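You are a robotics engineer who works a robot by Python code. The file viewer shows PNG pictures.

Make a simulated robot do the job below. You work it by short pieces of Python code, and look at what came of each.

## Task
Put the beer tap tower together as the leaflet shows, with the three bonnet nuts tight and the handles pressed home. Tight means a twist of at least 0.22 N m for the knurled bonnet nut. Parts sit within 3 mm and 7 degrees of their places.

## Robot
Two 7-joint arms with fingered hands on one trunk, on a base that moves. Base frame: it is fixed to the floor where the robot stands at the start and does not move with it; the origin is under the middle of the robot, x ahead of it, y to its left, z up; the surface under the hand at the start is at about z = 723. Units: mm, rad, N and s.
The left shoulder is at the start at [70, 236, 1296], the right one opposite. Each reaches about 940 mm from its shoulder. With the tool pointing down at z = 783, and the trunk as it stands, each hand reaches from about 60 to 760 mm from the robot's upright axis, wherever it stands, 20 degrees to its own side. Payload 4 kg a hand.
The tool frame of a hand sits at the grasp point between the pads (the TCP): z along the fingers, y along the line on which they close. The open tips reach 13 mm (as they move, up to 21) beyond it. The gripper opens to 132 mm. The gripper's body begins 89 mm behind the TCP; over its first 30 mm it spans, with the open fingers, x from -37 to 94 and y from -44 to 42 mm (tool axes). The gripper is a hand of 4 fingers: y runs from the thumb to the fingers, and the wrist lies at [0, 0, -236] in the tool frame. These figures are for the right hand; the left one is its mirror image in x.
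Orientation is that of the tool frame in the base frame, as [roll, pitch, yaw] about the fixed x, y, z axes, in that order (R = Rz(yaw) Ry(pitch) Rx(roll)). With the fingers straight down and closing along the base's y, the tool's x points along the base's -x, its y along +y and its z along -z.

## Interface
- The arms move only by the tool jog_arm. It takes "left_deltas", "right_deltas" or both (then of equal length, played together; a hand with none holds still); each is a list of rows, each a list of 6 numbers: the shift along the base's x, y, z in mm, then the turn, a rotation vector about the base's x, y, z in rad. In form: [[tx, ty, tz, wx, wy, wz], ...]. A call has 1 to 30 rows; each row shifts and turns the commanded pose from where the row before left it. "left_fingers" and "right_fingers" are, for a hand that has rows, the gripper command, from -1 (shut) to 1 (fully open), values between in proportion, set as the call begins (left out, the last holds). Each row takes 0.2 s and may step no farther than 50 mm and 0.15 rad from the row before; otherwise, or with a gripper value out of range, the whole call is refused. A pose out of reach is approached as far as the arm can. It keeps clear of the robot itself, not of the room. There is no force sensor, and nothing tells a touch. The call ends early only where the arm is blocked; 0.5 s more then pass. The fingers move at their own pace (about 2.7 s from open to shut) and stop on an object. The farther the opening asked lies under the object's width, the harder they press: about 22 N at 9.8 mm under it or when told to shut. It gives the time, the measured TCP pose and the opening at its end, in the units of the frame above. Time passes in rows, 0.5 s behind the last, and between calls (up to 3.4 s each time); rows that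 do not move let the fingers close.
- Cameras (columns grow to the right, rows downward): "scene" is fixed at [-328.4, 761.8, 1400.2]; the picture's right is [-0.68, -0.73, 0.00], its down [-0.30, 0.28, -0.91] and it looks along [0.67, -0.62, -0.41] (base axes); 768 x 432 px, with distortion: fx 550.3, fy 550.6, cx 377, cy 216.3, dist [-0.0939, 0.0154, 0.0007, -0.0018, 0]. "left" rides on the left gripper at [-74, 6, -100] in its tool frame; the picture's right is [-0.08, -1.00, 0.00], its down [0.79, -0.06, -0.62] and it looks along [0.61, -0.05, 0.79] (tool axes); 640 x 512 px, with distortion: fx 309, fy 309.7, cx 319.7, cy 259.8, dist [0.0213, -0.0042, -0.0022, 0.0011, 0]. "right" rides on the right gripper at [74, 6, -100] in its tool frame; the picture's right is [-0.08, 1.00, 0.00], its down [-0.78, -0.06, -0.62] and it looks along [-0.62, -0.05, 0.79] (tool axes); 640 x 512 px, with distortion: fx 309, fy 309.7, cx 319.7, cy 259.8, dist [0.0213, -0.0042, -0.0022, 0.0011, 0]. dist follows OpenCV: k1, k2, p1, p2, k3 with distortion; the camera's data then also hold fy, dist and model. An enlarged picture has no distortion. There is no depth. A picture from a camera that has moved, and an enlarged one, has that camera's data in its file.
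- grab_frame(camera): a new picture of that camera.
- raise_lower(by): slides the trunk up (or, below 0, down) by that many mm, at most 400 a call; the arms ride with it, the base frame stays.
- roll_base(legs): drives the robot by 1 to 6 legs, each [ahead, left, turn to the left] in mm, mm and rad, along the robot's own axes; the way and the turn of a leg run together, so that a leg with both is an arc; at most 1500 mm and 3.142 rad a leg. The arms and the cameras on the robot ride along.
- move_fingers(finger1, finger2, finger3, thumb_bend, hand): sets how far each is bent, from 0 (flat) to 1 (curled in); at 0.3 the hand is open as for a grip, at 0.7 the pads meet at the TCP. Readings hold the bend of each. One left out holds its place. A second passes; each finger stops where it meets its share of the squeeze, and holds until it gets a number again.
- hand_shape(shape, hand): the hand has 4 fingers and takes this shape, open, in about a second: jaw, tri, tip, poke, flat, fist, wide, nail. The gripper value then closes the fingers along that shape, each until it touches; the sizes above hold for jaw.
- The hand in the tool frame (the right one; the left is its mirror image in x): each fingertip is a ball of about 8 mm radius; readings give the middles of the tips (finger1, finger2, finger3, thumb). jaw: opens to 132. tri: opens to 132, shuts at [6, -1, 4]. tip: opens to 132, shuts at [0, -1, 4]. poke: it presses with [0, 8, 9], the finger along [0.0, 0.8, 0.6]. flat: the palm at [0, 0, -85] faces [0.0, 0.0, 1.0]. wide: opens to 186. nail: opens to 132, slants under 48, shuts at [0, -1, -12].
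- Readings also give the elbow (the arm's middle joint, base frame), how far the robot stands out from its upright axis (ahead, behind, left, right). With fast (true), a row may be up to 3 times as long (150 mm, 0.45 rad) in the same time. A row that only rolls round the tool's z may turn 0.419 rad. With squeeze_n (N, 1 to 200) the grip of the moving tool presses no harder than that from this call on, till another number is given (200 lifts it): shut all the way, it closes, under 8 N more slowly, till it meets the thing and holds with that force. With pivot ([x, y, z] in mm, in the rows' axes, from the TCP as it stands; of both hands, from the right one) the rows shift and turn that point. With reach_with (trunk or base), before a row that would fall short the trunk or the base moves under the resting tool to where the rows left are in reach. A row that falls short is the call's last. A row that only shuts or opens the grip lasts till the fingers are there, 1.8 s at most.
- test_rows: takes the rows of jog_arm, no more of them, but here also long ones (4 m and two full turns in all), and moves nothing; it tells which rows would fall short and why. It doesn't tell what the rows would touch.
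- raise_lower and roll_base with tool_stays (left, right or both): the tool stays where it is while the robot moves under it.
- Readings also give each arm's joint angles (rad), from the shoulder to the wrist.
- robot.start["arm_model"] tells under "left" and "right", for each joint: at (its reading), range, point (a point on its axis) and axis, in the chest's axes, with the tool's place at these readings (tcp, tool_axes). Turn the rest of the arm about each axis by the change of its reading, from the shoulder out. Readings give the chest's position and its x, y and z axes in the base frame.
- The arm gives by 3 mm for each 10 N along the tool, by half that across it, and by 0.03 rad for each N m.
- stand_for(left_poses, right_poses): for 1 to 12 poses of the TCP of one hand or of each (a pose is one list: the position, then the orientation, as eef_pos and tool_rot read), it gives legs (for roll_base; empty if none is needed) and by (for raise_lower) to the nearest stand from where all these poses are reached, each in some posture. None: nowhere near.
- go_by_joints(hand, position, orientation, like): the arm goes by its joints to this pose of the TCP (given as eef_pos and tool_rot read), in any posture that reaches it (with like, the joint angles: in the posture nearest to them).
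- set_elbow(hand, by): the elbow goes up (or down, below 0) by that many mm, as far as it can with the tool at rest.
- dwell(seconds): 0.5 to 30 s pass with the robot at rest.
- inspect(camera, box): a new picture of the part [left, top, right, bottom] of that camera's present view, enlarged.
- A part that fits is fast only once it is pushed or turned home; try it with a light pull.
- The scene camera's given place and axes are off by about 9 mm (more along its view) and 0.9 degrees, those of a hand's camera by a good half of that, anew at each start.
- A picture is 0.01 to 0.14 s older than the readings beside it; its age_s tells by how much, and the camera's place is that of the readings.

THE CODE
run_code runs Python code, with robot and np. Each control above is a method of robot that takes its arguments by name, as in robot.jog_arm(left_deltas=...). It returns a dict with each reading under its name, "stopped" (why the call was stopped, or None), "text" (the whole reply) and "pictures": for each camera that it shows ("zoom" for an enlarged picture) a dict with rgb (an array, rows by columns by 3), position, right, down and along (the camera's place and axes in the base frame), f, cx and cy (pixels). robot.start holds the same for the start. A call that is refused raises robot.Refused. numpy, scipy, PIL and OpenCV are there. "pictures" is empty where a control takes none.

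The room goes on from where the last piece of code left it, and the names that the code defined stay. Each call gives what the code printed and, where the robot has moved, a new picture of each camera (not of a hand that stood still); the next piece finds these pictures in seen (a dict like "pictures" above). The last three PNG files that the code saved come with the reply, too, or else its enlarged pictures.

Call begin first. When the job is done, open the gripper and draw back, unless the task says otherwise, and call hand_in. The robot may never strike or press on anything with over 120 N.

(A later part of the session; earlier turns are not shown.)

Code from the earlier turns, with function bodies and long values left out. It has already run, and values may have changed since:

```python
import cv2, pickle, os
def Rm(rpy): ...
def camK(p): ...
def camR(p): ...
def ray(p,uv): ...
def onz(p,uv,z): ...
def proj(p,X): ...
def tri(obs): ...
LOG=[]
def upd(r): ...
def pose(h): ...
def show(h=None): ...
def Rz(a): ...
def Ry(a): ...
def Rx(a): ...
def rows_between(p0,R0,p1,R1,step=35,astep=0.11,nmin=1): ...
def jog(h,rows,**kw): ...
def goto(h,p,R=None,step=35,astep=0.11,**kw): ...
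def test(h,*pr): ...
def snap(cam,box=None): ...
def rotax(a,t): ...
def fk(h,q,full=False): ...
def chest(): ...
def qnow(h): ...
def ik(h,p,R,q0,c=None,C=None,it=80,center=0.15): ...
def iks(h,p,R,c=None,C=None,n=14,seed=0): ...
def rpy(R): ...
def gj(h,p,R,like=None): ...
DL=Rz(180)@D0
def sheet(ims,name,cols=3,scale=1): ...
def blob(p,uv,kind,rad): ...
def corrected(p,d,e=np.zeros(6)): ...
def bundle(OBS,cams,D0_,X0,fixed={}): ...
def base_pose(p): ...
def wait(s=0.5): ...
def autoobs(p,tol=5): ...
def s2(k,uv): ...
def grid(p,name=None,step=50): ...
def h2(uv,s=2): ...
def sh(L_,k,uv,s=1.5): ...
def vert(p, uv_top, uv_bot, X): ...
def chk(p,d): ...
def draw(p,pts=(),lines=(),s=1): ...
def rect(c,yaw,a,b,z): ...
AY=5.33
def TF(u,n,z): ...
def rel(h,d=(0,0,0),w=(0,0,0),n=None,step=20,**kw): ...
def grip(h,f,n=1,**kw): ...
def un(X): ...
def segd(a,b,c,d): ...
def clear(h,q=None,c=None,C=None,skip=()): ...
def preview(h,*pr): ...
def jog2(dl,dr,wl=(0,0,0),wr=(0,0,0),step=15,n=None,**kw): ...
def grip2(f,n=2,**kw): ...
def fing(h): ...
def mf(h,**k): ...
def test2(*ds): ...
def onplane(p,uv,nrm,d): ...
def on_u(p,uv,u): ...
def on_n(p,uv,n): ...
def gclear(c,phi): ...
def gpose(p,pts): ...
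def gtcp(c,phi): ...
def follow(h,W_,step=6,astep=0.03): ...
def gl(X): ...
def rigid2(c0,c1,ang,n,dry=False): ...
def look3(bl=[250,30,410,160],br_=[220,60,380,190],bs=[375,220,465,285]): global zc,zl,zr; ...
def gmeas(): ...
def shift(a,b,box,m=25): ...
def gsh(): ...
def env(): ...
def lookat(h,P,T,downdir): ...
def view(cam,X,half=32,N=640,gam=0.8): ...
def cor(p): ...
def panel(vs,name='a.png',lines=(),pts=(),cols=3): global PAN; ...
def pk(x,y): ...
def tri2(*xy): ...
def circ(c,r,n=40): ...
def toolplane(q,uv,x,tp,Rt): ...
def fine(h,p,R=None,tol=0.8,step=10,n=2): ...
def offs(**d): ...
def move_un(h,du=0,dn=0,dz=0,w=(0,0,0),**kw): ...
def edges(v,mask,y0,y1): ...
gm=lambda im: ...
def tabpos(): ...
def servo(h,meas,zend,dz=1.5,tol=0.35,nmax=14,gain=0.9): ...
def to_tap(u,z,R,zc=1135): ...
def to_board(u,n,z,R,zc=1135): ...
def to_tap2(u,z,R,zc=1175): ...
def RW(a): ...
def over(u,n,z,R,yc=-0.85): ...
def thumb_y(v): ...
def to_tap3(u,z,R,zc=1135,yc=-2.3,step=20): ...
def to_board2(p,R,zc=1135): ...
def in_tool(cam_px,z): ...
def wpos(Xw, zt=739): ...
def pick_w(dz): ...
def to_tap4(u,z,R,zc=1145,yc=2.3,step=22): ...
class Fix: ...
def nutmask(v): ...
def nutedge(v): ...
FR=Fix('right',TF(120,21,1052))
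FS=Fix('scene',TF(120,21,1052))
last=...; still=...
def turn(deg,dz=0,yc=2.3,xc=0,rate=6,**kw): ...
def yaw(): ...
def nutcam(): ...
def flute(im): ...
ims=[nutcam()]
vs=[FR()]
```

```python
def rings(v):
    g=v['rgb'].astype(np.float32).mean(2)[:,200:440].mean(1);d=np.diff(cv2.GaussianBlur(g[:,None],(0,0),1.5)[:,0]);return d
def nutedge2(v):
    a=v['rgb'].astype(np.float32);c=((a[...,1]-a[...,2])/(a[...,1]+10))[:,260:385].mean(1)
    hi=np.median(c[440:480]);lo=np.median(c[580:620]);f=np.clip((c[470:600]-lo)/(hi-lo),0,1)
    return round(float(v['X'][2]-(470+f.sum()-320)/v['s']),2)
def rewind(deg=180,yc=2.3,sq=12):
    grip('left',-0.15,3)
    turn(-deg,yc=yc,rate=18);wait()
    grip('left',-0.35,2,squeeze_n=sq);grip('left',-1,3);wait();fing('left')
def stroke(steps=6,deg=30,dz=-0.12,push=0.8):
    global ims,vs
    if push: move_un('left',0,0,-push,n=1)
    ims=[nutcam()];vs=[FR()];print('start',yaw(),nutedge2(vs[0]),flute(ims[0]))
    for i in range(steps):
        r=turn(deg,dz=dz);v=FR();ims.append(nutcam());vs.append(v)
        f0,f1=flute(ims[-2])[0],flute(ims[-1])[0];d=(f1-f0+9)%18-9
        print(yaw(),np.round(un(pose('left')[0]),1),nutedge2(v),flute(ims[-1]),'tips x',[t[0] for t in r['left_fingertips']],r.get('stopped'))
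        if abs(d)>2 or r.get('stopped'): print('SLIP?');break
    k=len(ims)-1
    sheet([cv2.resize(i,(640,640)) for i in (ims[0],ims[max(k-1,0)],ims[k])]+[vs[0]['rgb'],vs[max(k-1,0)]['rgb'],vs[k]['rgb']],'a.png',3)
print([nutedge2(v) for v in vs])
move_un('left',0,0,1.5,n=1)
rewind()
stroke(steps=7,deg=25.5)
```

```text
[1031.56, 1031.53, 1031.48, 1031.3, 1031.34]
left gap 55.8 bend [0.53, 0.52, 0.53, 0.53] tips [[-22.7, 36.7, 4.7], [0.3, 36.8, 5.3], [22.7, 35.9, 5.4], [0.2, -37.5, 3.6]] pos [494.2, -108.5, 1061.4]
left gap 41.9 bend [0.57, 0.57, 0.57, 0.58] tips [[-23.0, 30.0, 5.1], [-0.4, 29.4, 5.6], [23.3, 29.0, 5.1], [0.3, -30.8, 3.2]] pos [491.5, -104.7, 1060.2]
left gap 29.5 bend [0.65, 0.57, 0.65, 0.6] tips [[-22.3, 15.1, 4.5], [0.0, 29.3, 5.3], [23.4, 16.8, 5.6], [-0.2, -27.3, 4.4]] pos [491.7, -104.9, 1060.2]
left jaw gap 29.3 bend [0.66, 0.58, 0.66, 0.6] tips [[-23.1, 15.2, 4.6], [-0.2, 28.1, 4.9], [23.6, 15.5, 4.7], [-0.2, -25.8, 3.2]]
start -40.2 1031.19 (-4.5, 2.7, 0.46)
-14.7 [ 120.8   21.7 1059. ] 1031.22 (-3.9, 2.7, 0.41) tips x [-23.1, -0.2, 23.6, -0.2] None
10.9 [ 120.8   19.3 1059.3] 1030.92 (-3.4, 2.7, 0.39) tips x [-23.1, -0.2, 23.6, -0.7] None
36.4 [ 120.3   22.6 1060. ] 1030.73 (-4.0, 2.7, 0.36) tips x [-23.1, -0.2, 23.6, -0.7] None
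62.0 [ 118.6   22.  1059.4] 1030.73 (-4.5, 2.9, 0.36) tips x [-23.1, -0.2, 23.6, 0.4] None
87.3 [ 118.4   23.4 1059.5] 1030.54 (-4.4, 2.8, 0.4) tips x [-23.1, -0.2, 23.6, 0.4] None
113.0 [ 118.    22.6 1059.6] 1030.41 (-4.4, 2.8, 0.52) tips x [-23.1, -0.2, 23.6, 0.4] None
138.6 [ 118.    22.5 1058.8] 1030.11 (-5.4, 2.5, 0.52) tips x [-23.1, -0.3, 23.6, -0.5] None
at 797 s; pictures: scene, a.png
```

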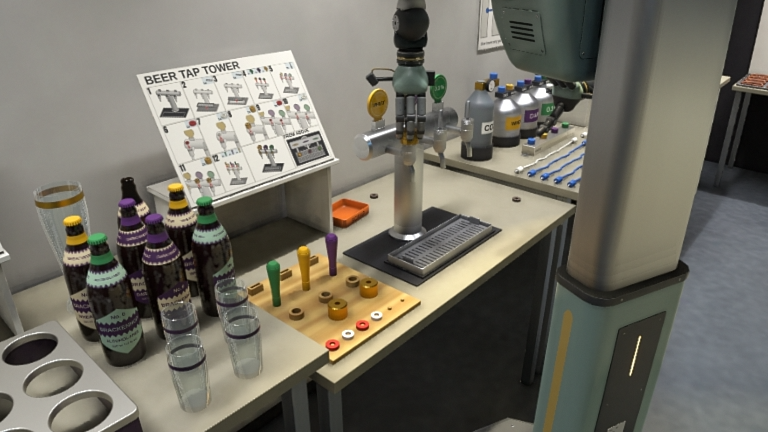

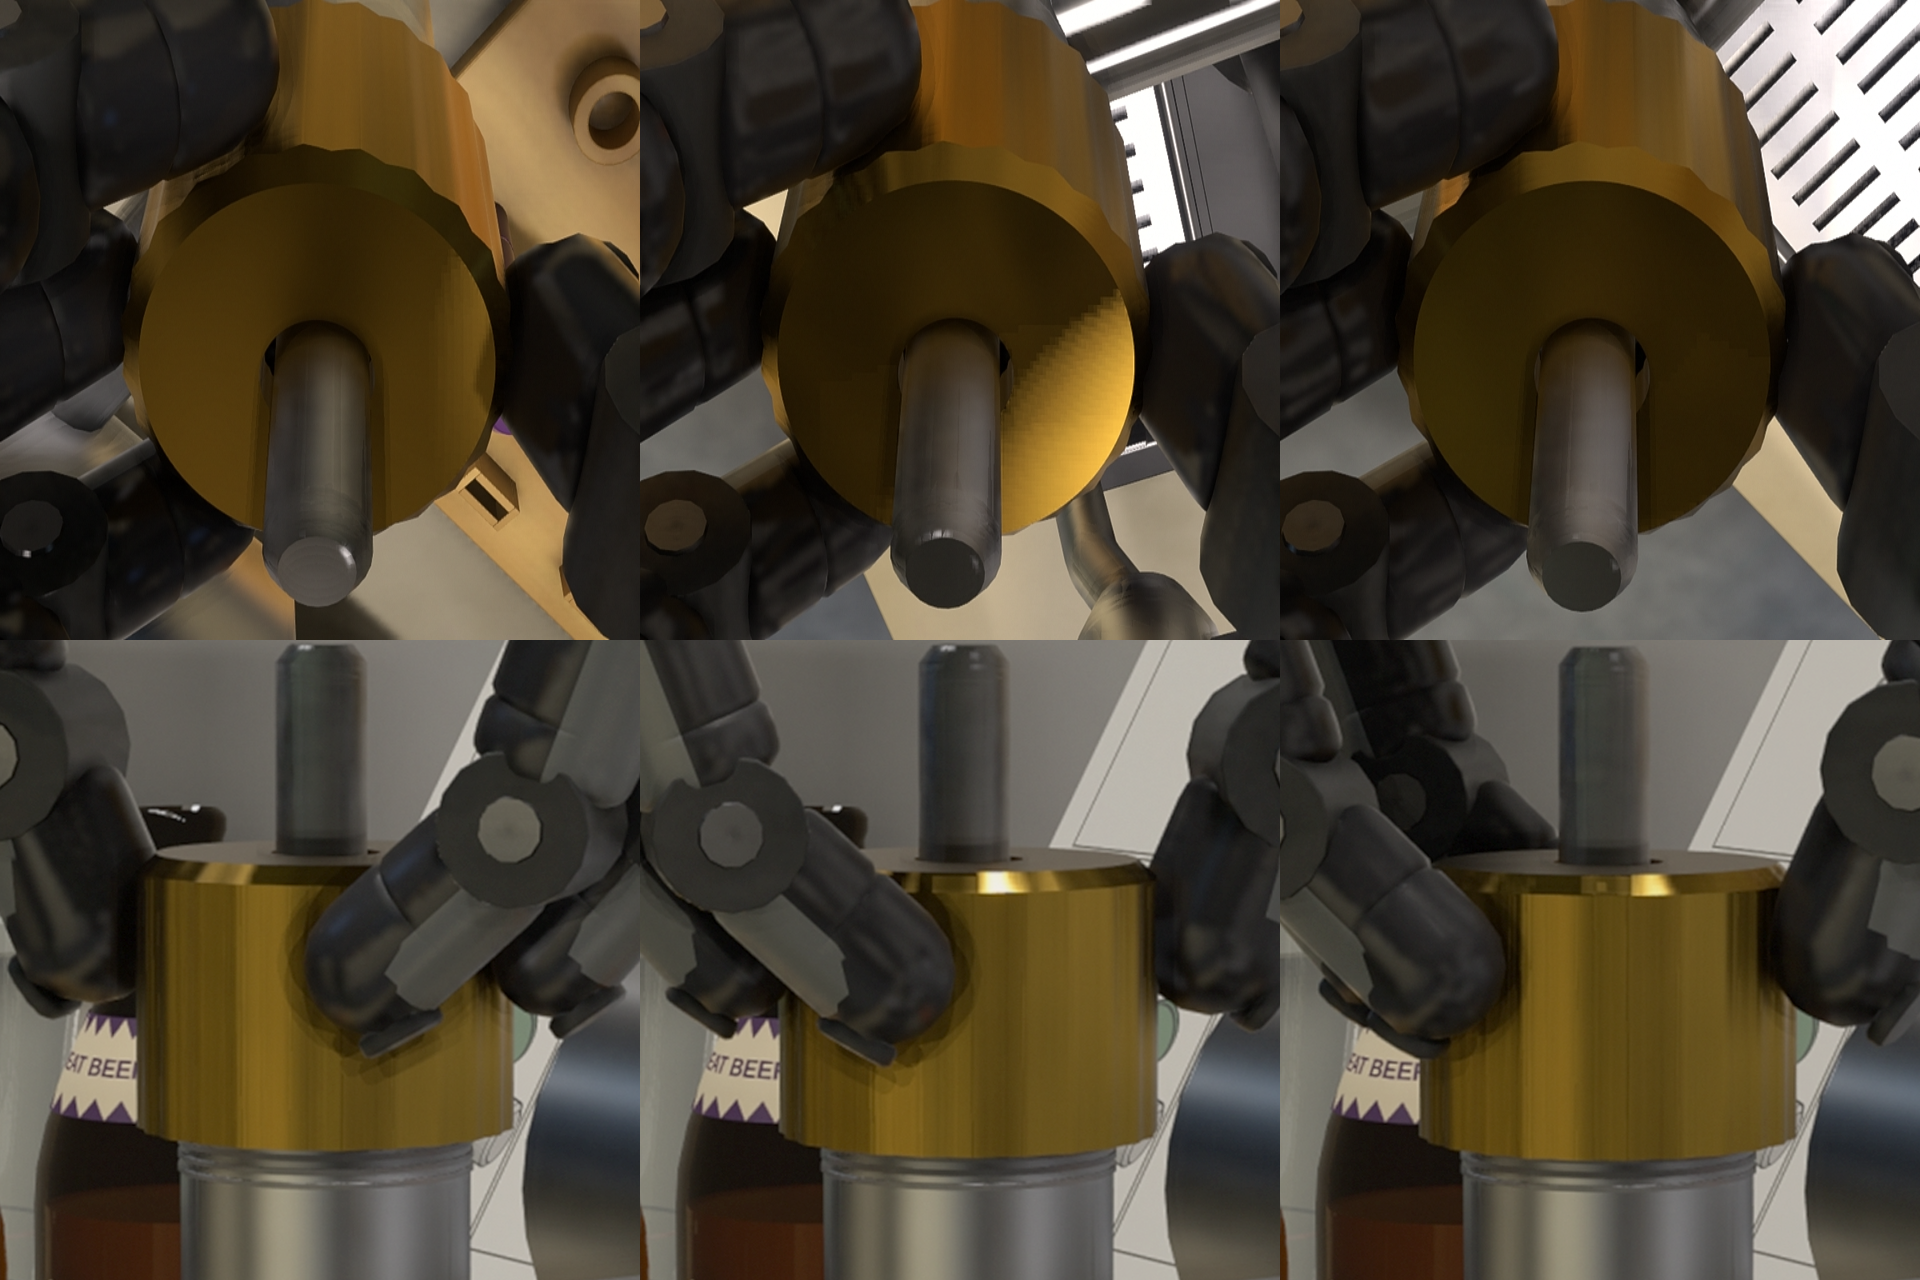

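```python
move_un('left',0,0,0.8,n=1)
rewind(178.5)
stroke(steps=7,deg=25.5,dz=-0.14)
```

```text
left gap 56.6 bend [0.53, 0.52, 0.53, 0.53] tips [[-23.0, 36.1, 5.7], [0.1, 37.4, 4.9], [23.6, 36.8, 4.6], [0.0, -37.7, 3.0]] pos [494.7, -107.5, 1060.6]
left gap 43.8 bend [0.57, 0.56, 0.57, 0.57] tips [[-23.4, 29.6, 4.9], [-0.1, 30.3, 5.3], [22.7, 28.4, 5.4], [-0.6, -31.5, 3.5]] pos [490.4, -104.4, 1060.0]
left gap 30.7 bend [0.65, 0.57, 0.64, 0.6] tips [[-23.8, 16.0, 5.1], [-0.1, 30.3, 5.3], [23.2, 18.3, 5.2], [0.2, -25.5, 2.8]] pos [490.3, -104.3, 1059.9]
left jaw gap 28.9 bend [0.65, 0.57, 0.65, 0.6] tips [[-23.8, 16.0, 5.1], [-0.1, 30.3, 5.3], [23.1, 17.3, 5.2], [0.2, -25.5, 2.8]]
start -40.0 1030.36 (8.8, 2.8, 0.48)
-14.5 [ 121.4   20.5 1061.2] 1030.14 (-7.0, 2.8, 0.55) tips x [-22.1, 0.1, 22.5, 0.2] None
SLIP?
at 809 s; pictures: scene, left, a.png
```

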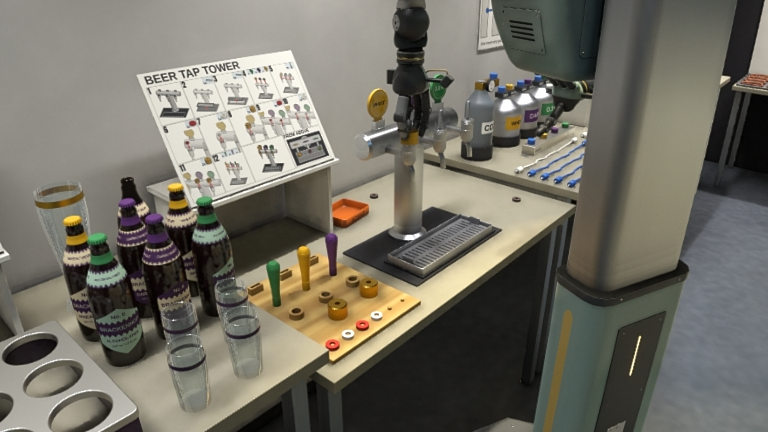

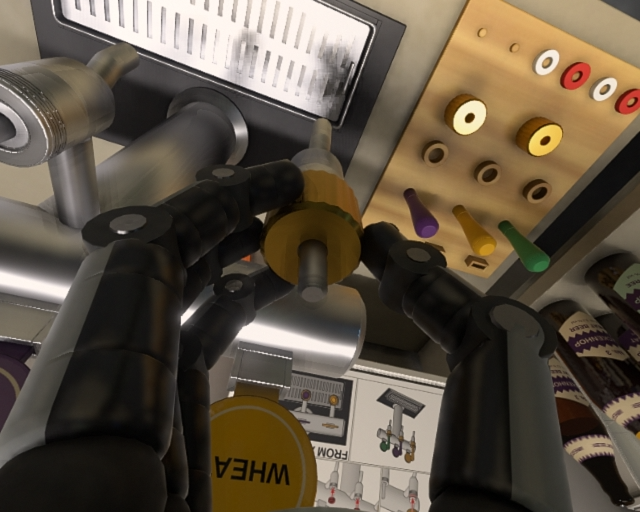

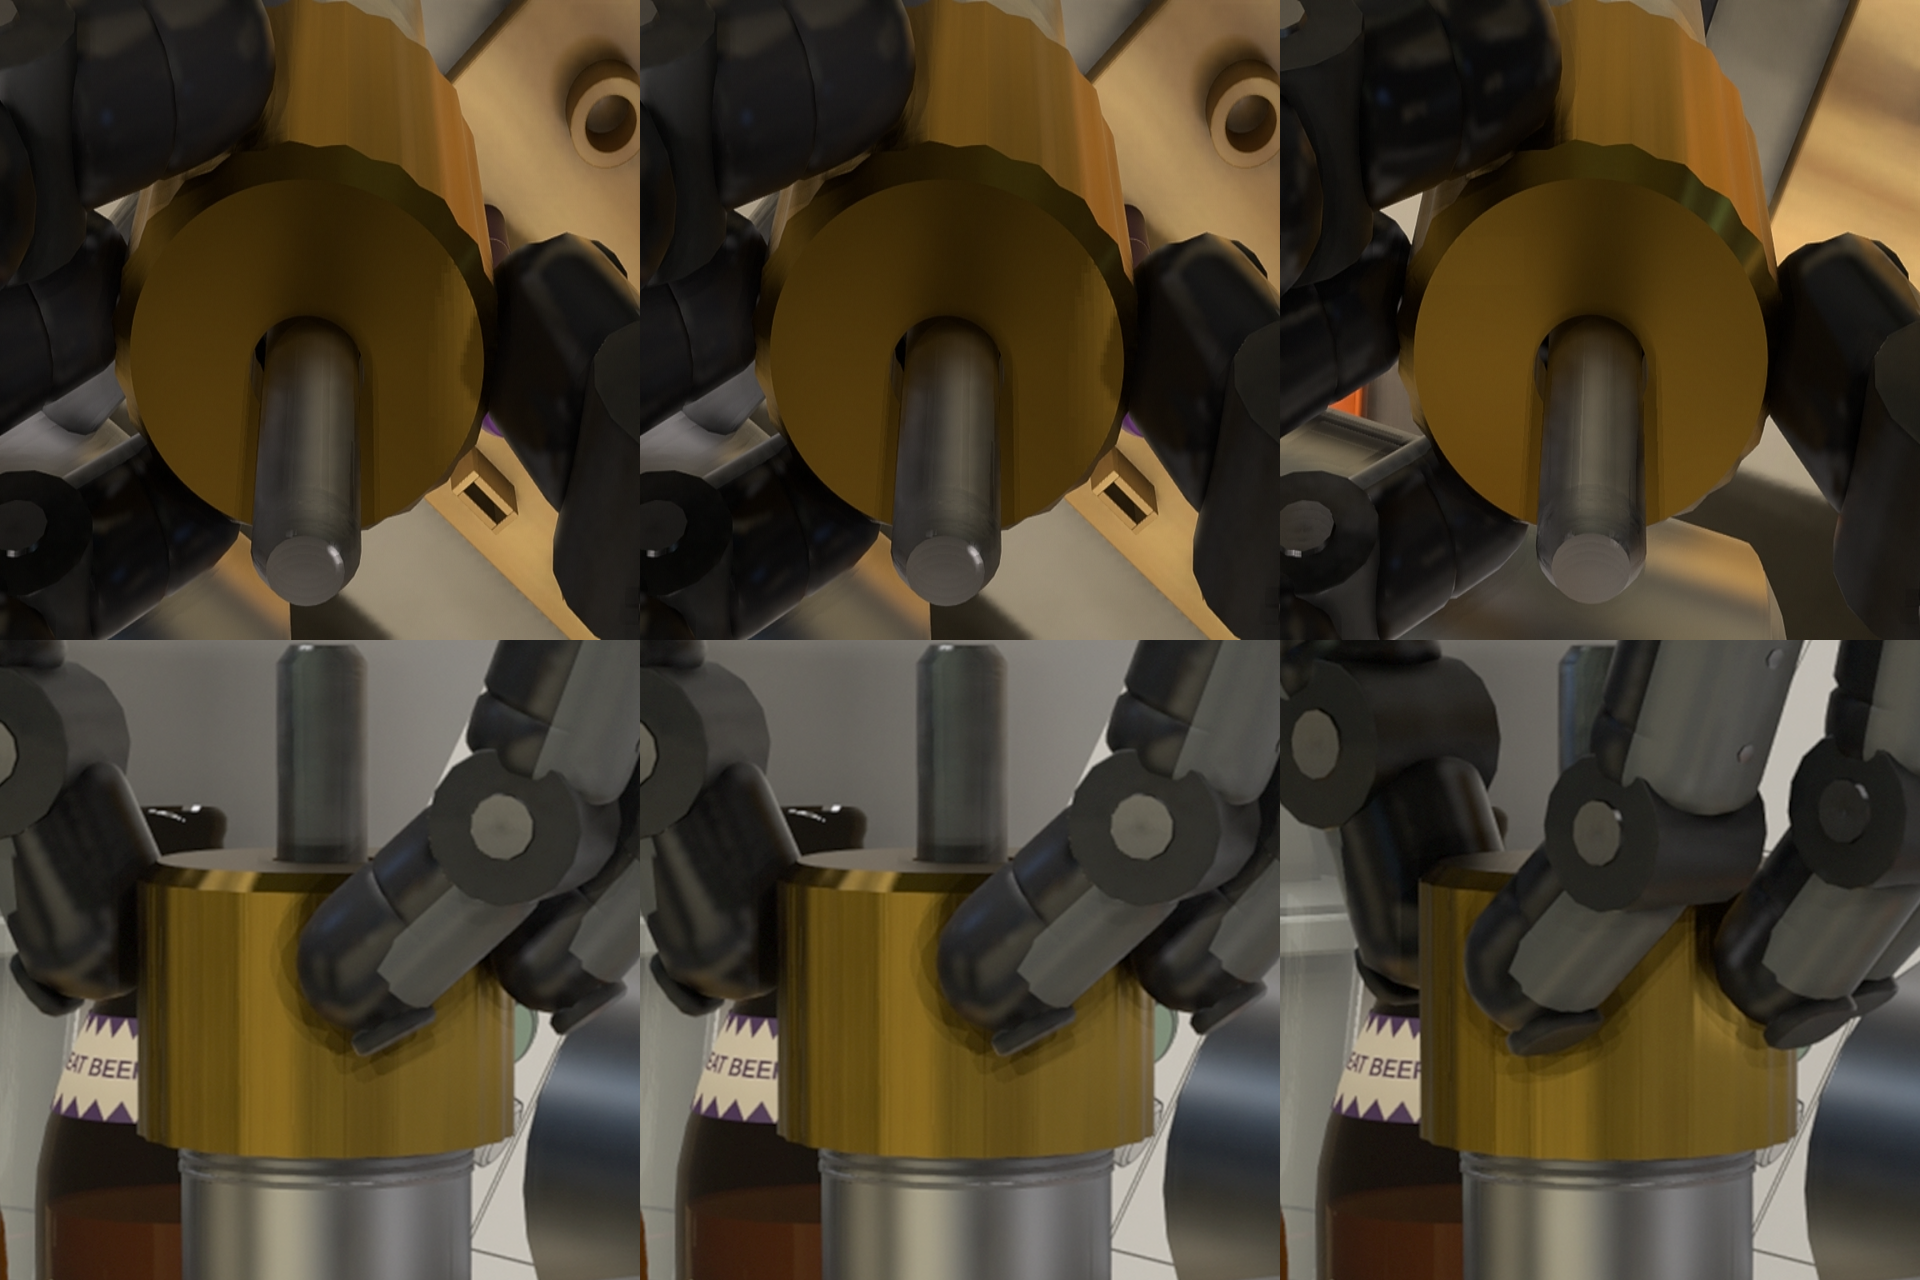

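```python
def creep(steps,deg=6,dz=-0.03,stop=3):
    global ims,vs
    ims=[nutcam()];vs=[FR()];tot=0;cnt=0;print('start',yaw(),nutedge2(vs[0]),flute(ims[0]))
    for i in range(steps):
        r=turn(deg,dz=dz,rate=3);v=FR();ims.append(nutcam());vs.append(v)
        f0,f1=flute(ims[-2])[0],flute(ims[-1])[0];d=(f1-f0+9)%18-9;tot+=d
        print(yaw(),nutedge2(v),'slip %.1f tot %.1f'%(d,tot),flute(ims[-1])[1:],'gap',r['left_finger_gap'],'x',[t[0] for t in r['left_fingertips']],r.get('stopped') or '')
        cnt=cnt+1 if abs(d)>deg*0.7 else 0
        if cnt>=stop or r.get('stopped'): print('SLIPS');break
    k=len(ims)-1
    sheet([cv2.resize(i,(640,640)) for i in (ims[0],ims[max(k-1,0)],ims[k])]+[vs[0]['rgb'],vs[max(k-1,0)]['rgb'],vs[k]['rgb']],'a.png',3)
creep(24)
```

```text
start -14.5 1030.14 (-7.0, 2.8, 0.55)
-8.7 1030.18 slip 1.0 tot 1.0 (2.7, 0.52) gap 28.4 x [-22.1, 0.1, 22.5, 0.2] 
-2.7 1030.15 slip 0.0 tot 1.0 (2.7, 0.55) gap 28.4 x [-22.1, 0.1, 22.5, 0.2] 
3.2 1030.01 slip 0.3 tot 1.3 (2.7, 0.52) gap 28.3 x [-22.1, 0.1, 22.5, 0.2] 
9.3 1030.06 slip 0.0 tot 1.3 (2.7, 0.53) gap 29.0 x [-22.1, 0.1, 22.5, 0.2] 
15.3 1030.03 slip 0.1 tot 1.4 (2.7, 0.51) gap 29.1 x [-22.1, 0.1, 22.5, 0.2] 
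21.4 1029.98 slip -0.1 tot 1.3 (2.8, 0.51) gap 29.1 x [-22.1, 0.1, 22.5, 0.2] 
27.6 1030.07 slip 0.3 tot 1.6 (2.7, 0.47) gap 29.2 x [-22.1, 0.1, 22.5, 0.2] 
33.2 1029.96 slip -0.6 tot 1.0 (2.8, 0.5) gap 29.2 x [-22.1, 0.1, 22.5, 0.2] 
39.2 1029.91 slip -0.8 tot 0.2 (2.8, 0.45) gap 29.2 x [-22.1, 0.1, 22.5, 0.2] 
45.2 1029.95 slip 0.3 tot 0.5 (2.7, 0.45) gap 29.2 x [-22.1, -0.1, 22.5, 0.2] 
51.3 1029.99 slip -0.3 tot 0.2 (2.8, 0.47) gap 29.2 x [-22.1, 0.1, 22.5, 0.2] 
57.3 1029.86 slip 0.1 tot 0.3 (2.9, 0.54) gap 29.2 x [-22.1, 0.1, 22.5, 0.2] 
63.5 1029.57 slip 0.2 tot 0.5 (2.7, 0.53) gap 28.5 x [-22.1, 0.1, 22.5, 0.2] 
69.6 1029.86 slip -0.1 tot 0.4 (2.7, 0.54) gap 28.5 x [-22.1, 0.1, 22.5, 0.2] 
75.3 1029.87 slip -0.5 tot -0.1 (2.7, 0.54) gap 28.5 x [-22.1, 0.1, 22.5, 0.2] 
81.4 1029.8 slip 0.0 tot -0.1 (2.7, 0.57) gap 28.4 x [-22.1, 0.1, 22.3, 0.2] 
87.2 1029.73 slip -0.7 tot -0.8 (2.8, 0.52) gap 28.1 x [-22.1, 0.1, 22.3, -0.4] 
93.3 1029.84 slip -0.8 tot -1.6 (2.4, 0.49) gap 28.1 x [-22.1, 0.1, 22.3, -0.4] 
99.2 1029.83 slip -0.4 tot -2.0 (2.6, 0.52) gap 28.0 x [-22.1, -0.5, 22.3, -0.4] 
105.3 1029.76 slip -0.2 tot -2.2 (2.5, 0.45) gap 27.7 x [-23.2, -0.5, 22.3, -0.4] 
111.3 1029.76 slip -6.0 tot -8.2 (1.0, 4.3) gap 27.5 x [-22.8, 0.1, 22.3, -0.4] 
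117.3 1029.93 slip 5.1 tot -3.1 (1.8, 0.73) gap 27.5 x [-23.4, -0.3, 22.3, -0.4] 
123.4 1029.66 slip 1.1 tot -2.0 (2.4, 0.99) gap 27.5 x [-23.4, -0.3, 22.3, -0.4] 
129.6 1029.63 slip -1.1 tot -3.1 (2.8, 0.79) gap 27.5 x [-21.8, -0.3, 22.3, -0.4]
at 825 s; pictures: scene, left, a.png
```

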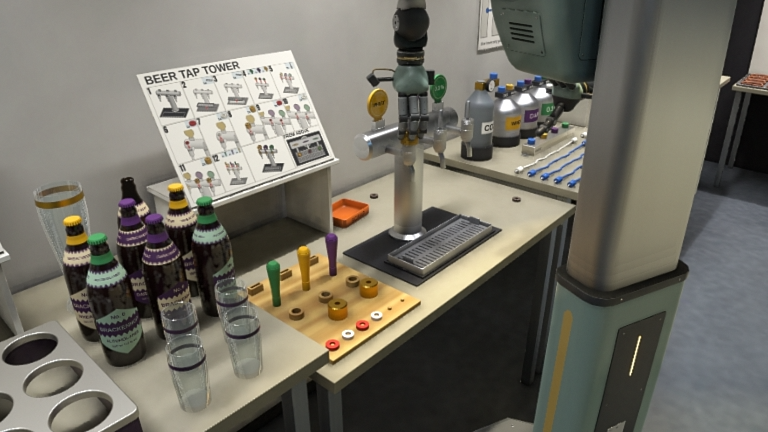

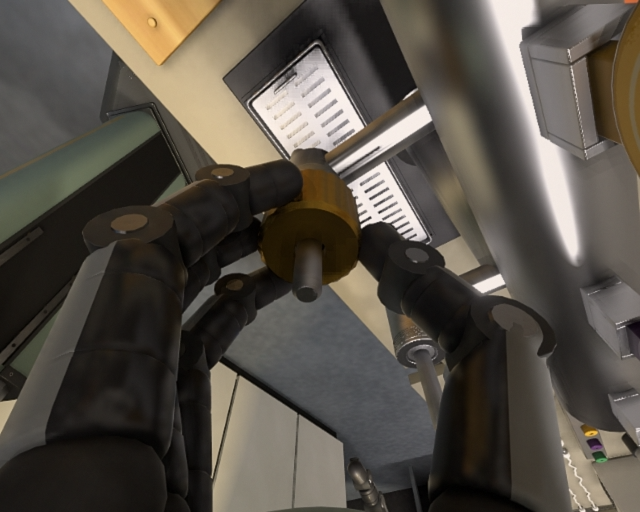

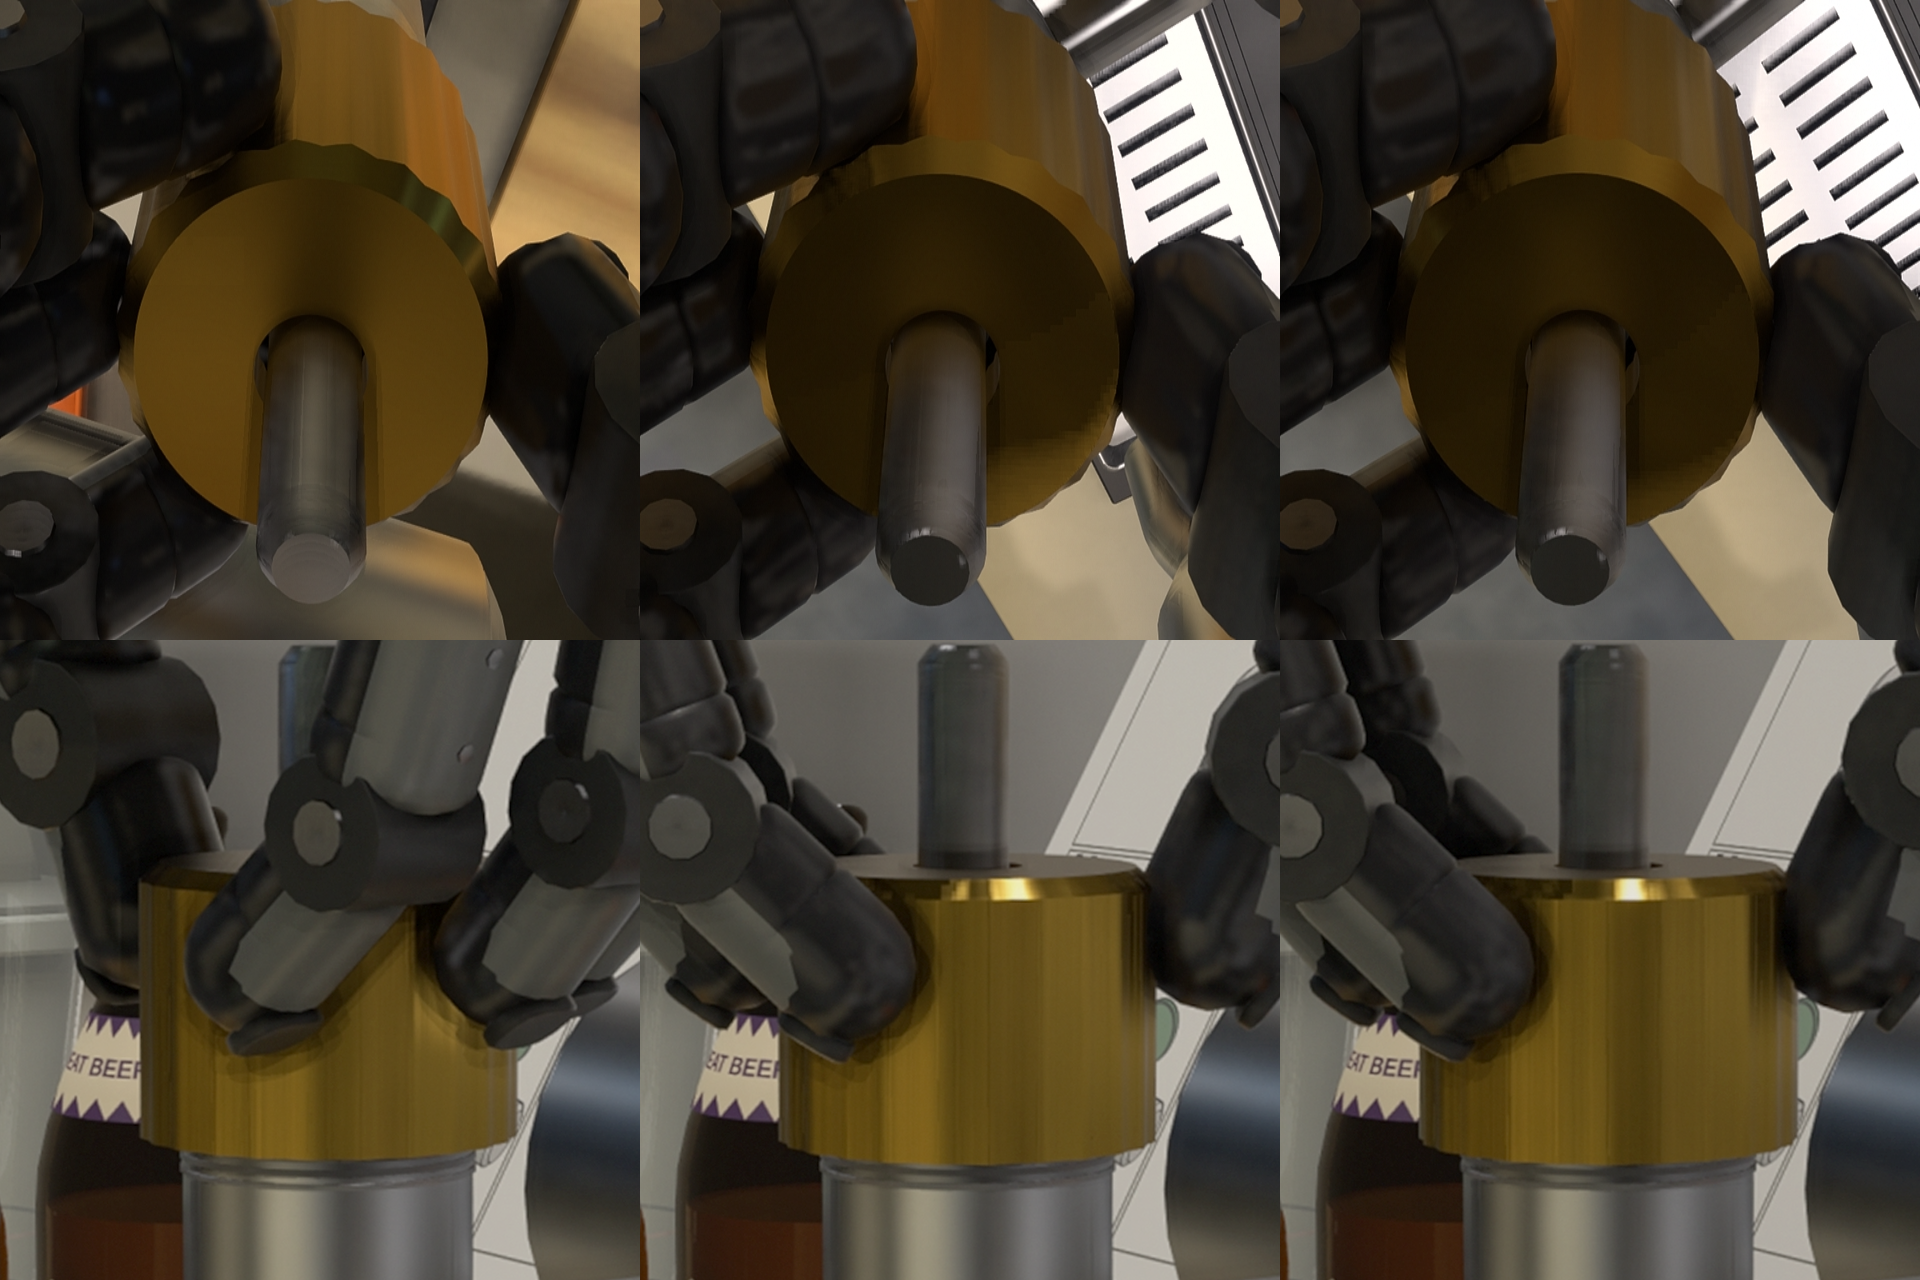

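```python
rewind(169.5)
creep(28)
```

```text
left gap 56.9 bend [0.53, 0.52, 0.53, 0.53] tips [[-22.9, 37.3, 5.3], [0.1, 38.3, 4.8], [23.1, 35.7, 5.0], [0.1, -38.0, 2.1]] pos [495.5, -108.8, 1060.1]
left gap 43.0 bend [0.57, 0.57, 0.57, 0.57] tips [[-23.0, 29.5, 4.8], [0.4, 29.4, 4.8], [22.8, 29.6, 5.2], [0.1, -31.3, 4.4]] pos [491.7, -106.2, 1058.6]
left gap 27.7 bend [0.69, 0.58, 0.65, 0.59] tips [[-23.1, 10.1, 6.2], [0.1, 28.1, 5.1], [22.6, 15.3, 4.8], [-0.4, -27.0, 3.3]] pos [489.9, -104.7, 1060.1]
left jaw gap 26.9 bend [0.69, 0.58, 0.65, 0.59] tips [[-23.2, 9.2, 5.7], [0.1, 28.1, 5.1], [22.6, 15.3, 4.8], [-0.4, -27.0, 3.3]]
start -39.9 1029.7 (3.1, 2.4, 0.61)
-34.5 1029.66 slip -0.7 tot -0.7 (2.5, 0.65) gap 26.9 x [-23.2, 0.7, 22.6, -0.4] 
-28.3 1029.75 slip -0.1 tot -0.8 (2.5, 0.56) gap 26.7 x [-23.2, 0.7, 22.6, -0.4] 
-22.3 1029.57 slip -0.2 tot -1.0 (2.4, 0.48) gap 26.7 x [-23.2, 0.7, 22.6, -0.4] 
-16.3 1029.55 slip -0.3 tot -1.3 (2.5, 0.36) gap 26.7 x [-23.2, 0.7, 22.6, -0.4] 
-10.3 1029.46 slip 0.3 tot -1.0 (2.5, 0.59) gap 26.3 x [-23.2, 0.7, 22.6, -0.4] 
-4.2 1029.48 slip 0.2 tot -0.8 (2.5, 0.59) gap 26.3 x [-23.2, 0.7, 23.4, -0.4] 
1.7 1029.9 slip -0.3 tot -1.1 (2.5, 0.63) gap 26.3 x [-23.2, 0.7, 23.4, -0.4] 
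7.7 1029.43 slip -0.2 tot -1.3 (2.5, 0.6) gap 26.2 x [-23.2, 0.7, 23.3, -0.4] 
13.6 1029.28 slip 0.2 tot -1.1 (2.6, 0.63) gap 26.3 x [-23.2, 0.7, 23.0, -0.4] 
19.7 1029.36 slip -0.3 tot -1.4 (2.5, 0.61) gap 26.2 x [-23.2, 0.7, 23.0, -0.4] 
25.7 1029.35 slip -0.3 tot -1.7 (2.5, 0.36) gap 26.2 x [-23.2, 0.7, 23.0, -0.4] 
31.9 1028.94 slip -0.2 tot -1.9 (2.5, 0.41) gap 26.2 x [-23.2, 0.7, 23.0, -0.4] 
37.9 1029.17 slip 0.2 tot -1.7 (2.5, 0.57) gap 26.2 x [-23.2, 0.7, 23.0, -0.4] 
44.0 1029.17 slip 0.2 tot -1.5 (2.5, 0.52) gap 26.2 x [-23.2, 0.7, 23.0, -0.4] 
50.0 1029.07 slip -0.8 tot -2.3 (2.6, 0.32) gap 26.5 x [-23.2, 0.7, 23.0, -0.4] 
56.0 1029.31 slip -0.5 tot -2.8 (2.6, 0.41) gap 26.2 x [-23.2, 0.7, 23.0, -0.4] 
62.1 1029.07 slip -0.2 tot -3.0 (2.6, 0.5) gap 26.2 x [-23.2, 0.7, 23.0, -0.4] 
68.2 1029.09 slip -0.4 tot -3.4 (2.6, 0.27) gap 26.1 x [-23.2, 0.7, 23.0, -0.4] 
73.7 1029.16 slip -0.1 tot -3.5 (2.5, 0.92) gap 26.1 x [-23.2, 0.7, 23.0, 0.0] 
79.6 1029.0 slip 0.6 tot -2.9 (2.6, 0.3) gap 26.1 x [-23.2, 0.7, 23.0, 0.0] 
85.7 1029.07 slip -0.9 tot -3.8 (2.7, 0.48) gap 26.2 x [-22.3, 0.7, 23.0, 0.1] 
91.5 1028.99 slip 0.2 tot -3.6 (2.7, 0.62) gap 26.2 x [-22.3, 0.7, 23.0, 0.1] 
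97.9 1029.01 slip -0.4 tot -4.0 (2.7, 0.64) gap 25.7 x [-22.3, 0.7, 23.0, 0.1] 
103.6 1028.97 slip -0.1 tot -4.1 (2.7, 0.6) gap 25.7 x [-22.3, 0.7, 23.0, 0.1] 
109.7 1028.95 slip -0.2 tot -4.3 (2.7, 0.68) gap 25.7 x [-22.3, 0.7, 23.0, 0.1] 
115.5 1028.85 slip -0.2 tot -4.5 (2.6, 0.79) gap 25.7 x [-22.3, 0.7, 23.0, 0.1] 
121.9 1029.09 slip 0.5 tot -4.0 (2.3, 0.68) gap 25.6 x [-22.3, 0.7, 23.0, 0.1] 
127.7 1028.92 slip -0.1 tot -4.1 (2.7, 0.44) gap 25.6 x [-22.3, 0.7, 23.0, 0.1]
at 852 s; pictures: scene, a.png
```

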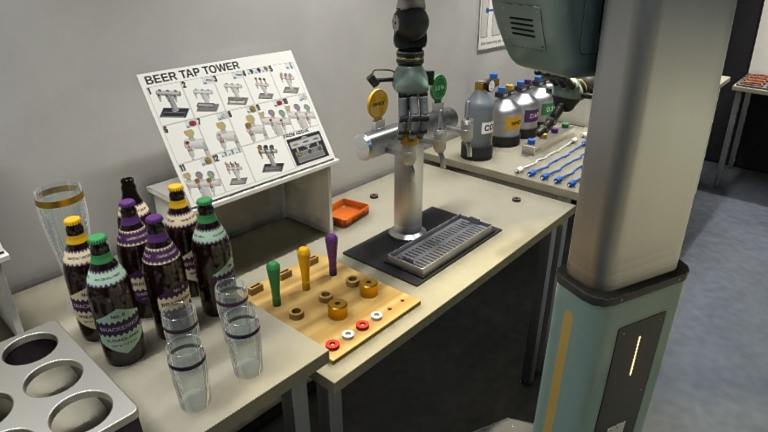

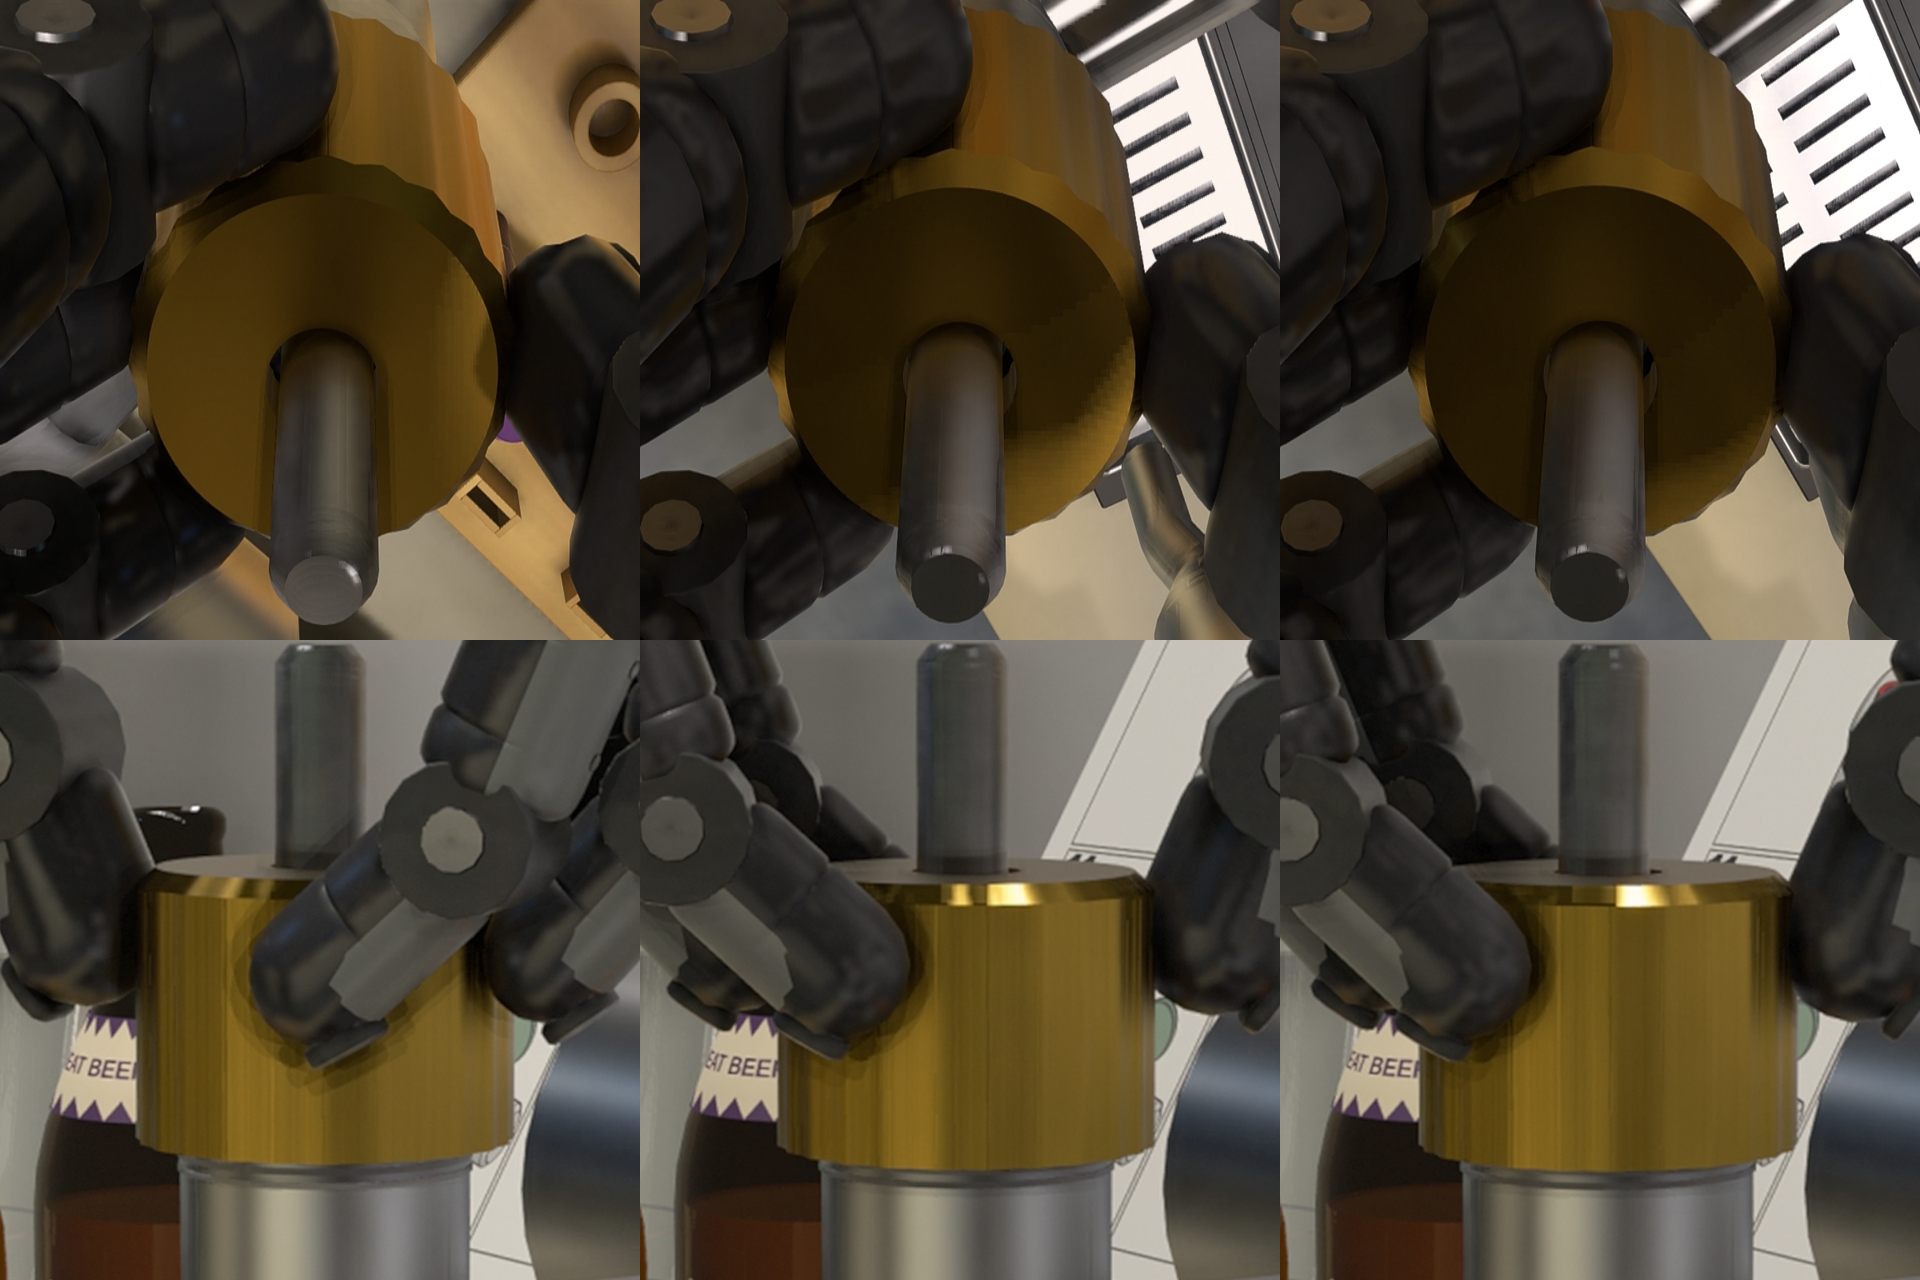

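```python
def rewind(u,n,z,to=-40,sq=12):
    grip('left',-0.15,3)
    turn(to-yaw(),rate=18);wait()
    c=un(pose('left')[0]);e=np.array([u,n,z])-c;print('recentre',e)
    if np.linalg.norm(e)>1.0: move_un('left',*(e*0.8),n=1)
    grip('left',-0.35,2,squeeze_n=sq);grip('left',-1,3);wait();fing('left');print(un(pose('left')[0]))
rewind(120.3,19.4,1057)
creep(28)
```

```text
left gap 57.4 bend [0.53, 0.52, 0.53, 0.53] tips [[-22.4, 36.9, 4.6], [0.4, 38.2, 5.0], [23.8, 36.7, 5.0], [0.2, -38.0, 4.5]] pos [494.2, -107.2, 1060.3]
recentre [-0.709 -0.125 -2.9  ]
left gap 43.1 bend [0.57, 0.57, 0.57, 0.57] tips [[-22.9, 30.6, 4.3], [0.4, 30.1, 4.7], [22.6, 29.6, 4.5], [0.5, -30.9, 3.7]] pos [490.2, -104.3, 1058.2]
left gap 27.2 bend [0.65, 0.57, 0.65, 0.6] tips [[-23.3, 15.0, 4.5], [0.1, 29.3, 5.9], [23.2, 15.0, 6.3], [0.0, -26.4, 3.8]] pos [490.8, -104.7, 1058.4]
left jaw gap 25.9 bend [0.65, 0.57, 0.66, 0.6] tips [[-23.1, 16.4, 5.2], [0.3, 29.0, 5.3], [23.3, 12.9, 6.6], [0.0, -26.4, 3.8]]
[ 119.131   21.359 1057.3  ]
start -39.8 1028.97 (3.3, 2.7, 0.46)
-34.0 1029.05 slip -2.2 tot -2.2 (2.8, 0.44) gap 24.9 x [-23.9, 0.1, 23.5, -0.2] 
-28.0 1029.0 slip -0.2 tot -2.4 (2.6, 0.46) gap 24.8 x [-23.9, 0.1, 23.5, -0.2] 
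-21.9 1028.91 slip -0.2 tot -2.6 (2.7, 0.43) gap 25.3 x [-23.9, 0.1, 23.5, -0.2] 
-15.9 1028.95 slip -0.1 tot -2.7 (2.6, 0.4) gap 25.3 x [-23.9, 0.1, 23.5, -0.2] 
-10.0 1028.92 slip 0.1 tot -2.6 (2.6, 0.36) gap 25.3 x [-23.9, 0.1, 23.5, -0.2] 
-3.9 1028.85 slip -0.1 tot -2.7 (2.6, 0.35) gap 25.3 x [-23.9, 0.1, 23.5, -0.2] 
1.9 1028.91 slip 0.2 tot -2.5 (2.6, 0.39) gap 25.3 x [-23.9, 0.1, 23.5, -0.2] 
7.7 1028.74 slip -0.2 tot -2.7 (2.7, 0.35) gap 25.3 x [-23.9, 0.1, 23.5, -0.2] 
14.0 1028.82 slip 0.4 tot -2.3 (2.6, 0.37) gap 25.7 x [-23.9, 0.1, 23.5, -0.2] 
20.1 1028.73 slip -0.6 tot -2.9 (2.7, 0.36) gap 26.0 x [-23.9, 0.1, 23.5, 0.8] 
26.3 1028.75 slip -0.8 tot -3.7 (2.7, 0.37) gap 25.6 x [-23.2, 0.1, 22.9, 0.8] 
32.1 1028.58 slip 1.5 tot -2.2 (2.8, 0.47) gap 26.1 x [-22.6, 0.1, 22.9, 0.8] 
38.1 1028.59 slip 0.5 tot -1.7 (2.7, 0.51) gap 25.8 x [-22.6, 0.1, 22.9, 0.8] 
43.9 1028.57 slip -0.2 tot -1.9 (2.8, 0.46) gap 25.6 x [-22.6, 0.1, 22.9, 0.8] 
50.1 1028.5 slip 0.0 tot -1.9 (2.7, 0.5) gap 26.8 x [-22.6, 0.1, 22.9, 0.8] 
56.2 1028.4 slip -1.2 tot -3.1 (2.6, 0.28) gap 26.7 x [-23.1, 0.1, 22.9, 0.8] 
62.0 1028.39 slip -0.6 tot -3.7 (2.8, 0.24) gap 25.0 x [-23.1, 0.1, 22.9, 0.0] 
68.0 1028.48 slip 0.5 tot -3.2 (2.8, 0.24) gap 25.5 x [-23.1, 0.1, 22.9, 0.0] 
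74.0 1028.47 slip 0.0 tot -3.2 (2.6, 0.34) gap 25.9 x [-23.1, 0.1, 22.9, 0.3] 
79.9 1028.74 slip 0.4 tot -2.8 (2.7, 0.35) gap 26.3 x [-22.3, 0.1, 22.9, 0.3] 
86.2 1028.24 slip -0.7 tot -3.5 (2.8, 0.33) gap 26.3 x [-23.1, 0.1, 22.9, 0.3] 
92.1 1028.25 slip 0.2 tot -3.3 (2.8, 0.39) gap 26.3 x [-23.1, 0.1, 22.9, 0.3] 
97.9 1028.25 slip 0.1 tot -3.2 (2.8, 0.4) gap 26.3 x [-23.1, 0.1, 22.9, 0.3] 
104.2 1028.27 slip -1.3 tot -4.5 (2.7, 0.32) gap 25.3 x [-23.1, 0.1, 22.9, -0.2] 
110.2 1027.97 slip 0.2 tot -4.3 (2.6, 0.34) gap 25.6 x [-23.1, 0.1, 22.9, -0.5] 
115.9 1028.27 slip -0.4 tot -4.7 (2.8, 0.45) gap 25.6 x [-23.1, 0.1, 22.9, -1.4] 
121.9 1028.17 slip -0.2 tot -4.9 (2.9, 0.38) gap 25.1 x [-23.1, 0.1, 22.9, 0.2] 
128.1 1028.14 slip 0.5 tot -4.4 (3.0, 0.71) gap 25.0 x [-23.1, 0.1, 22.9, -0.1]
at 884 s; pictures: scene, a.png
```

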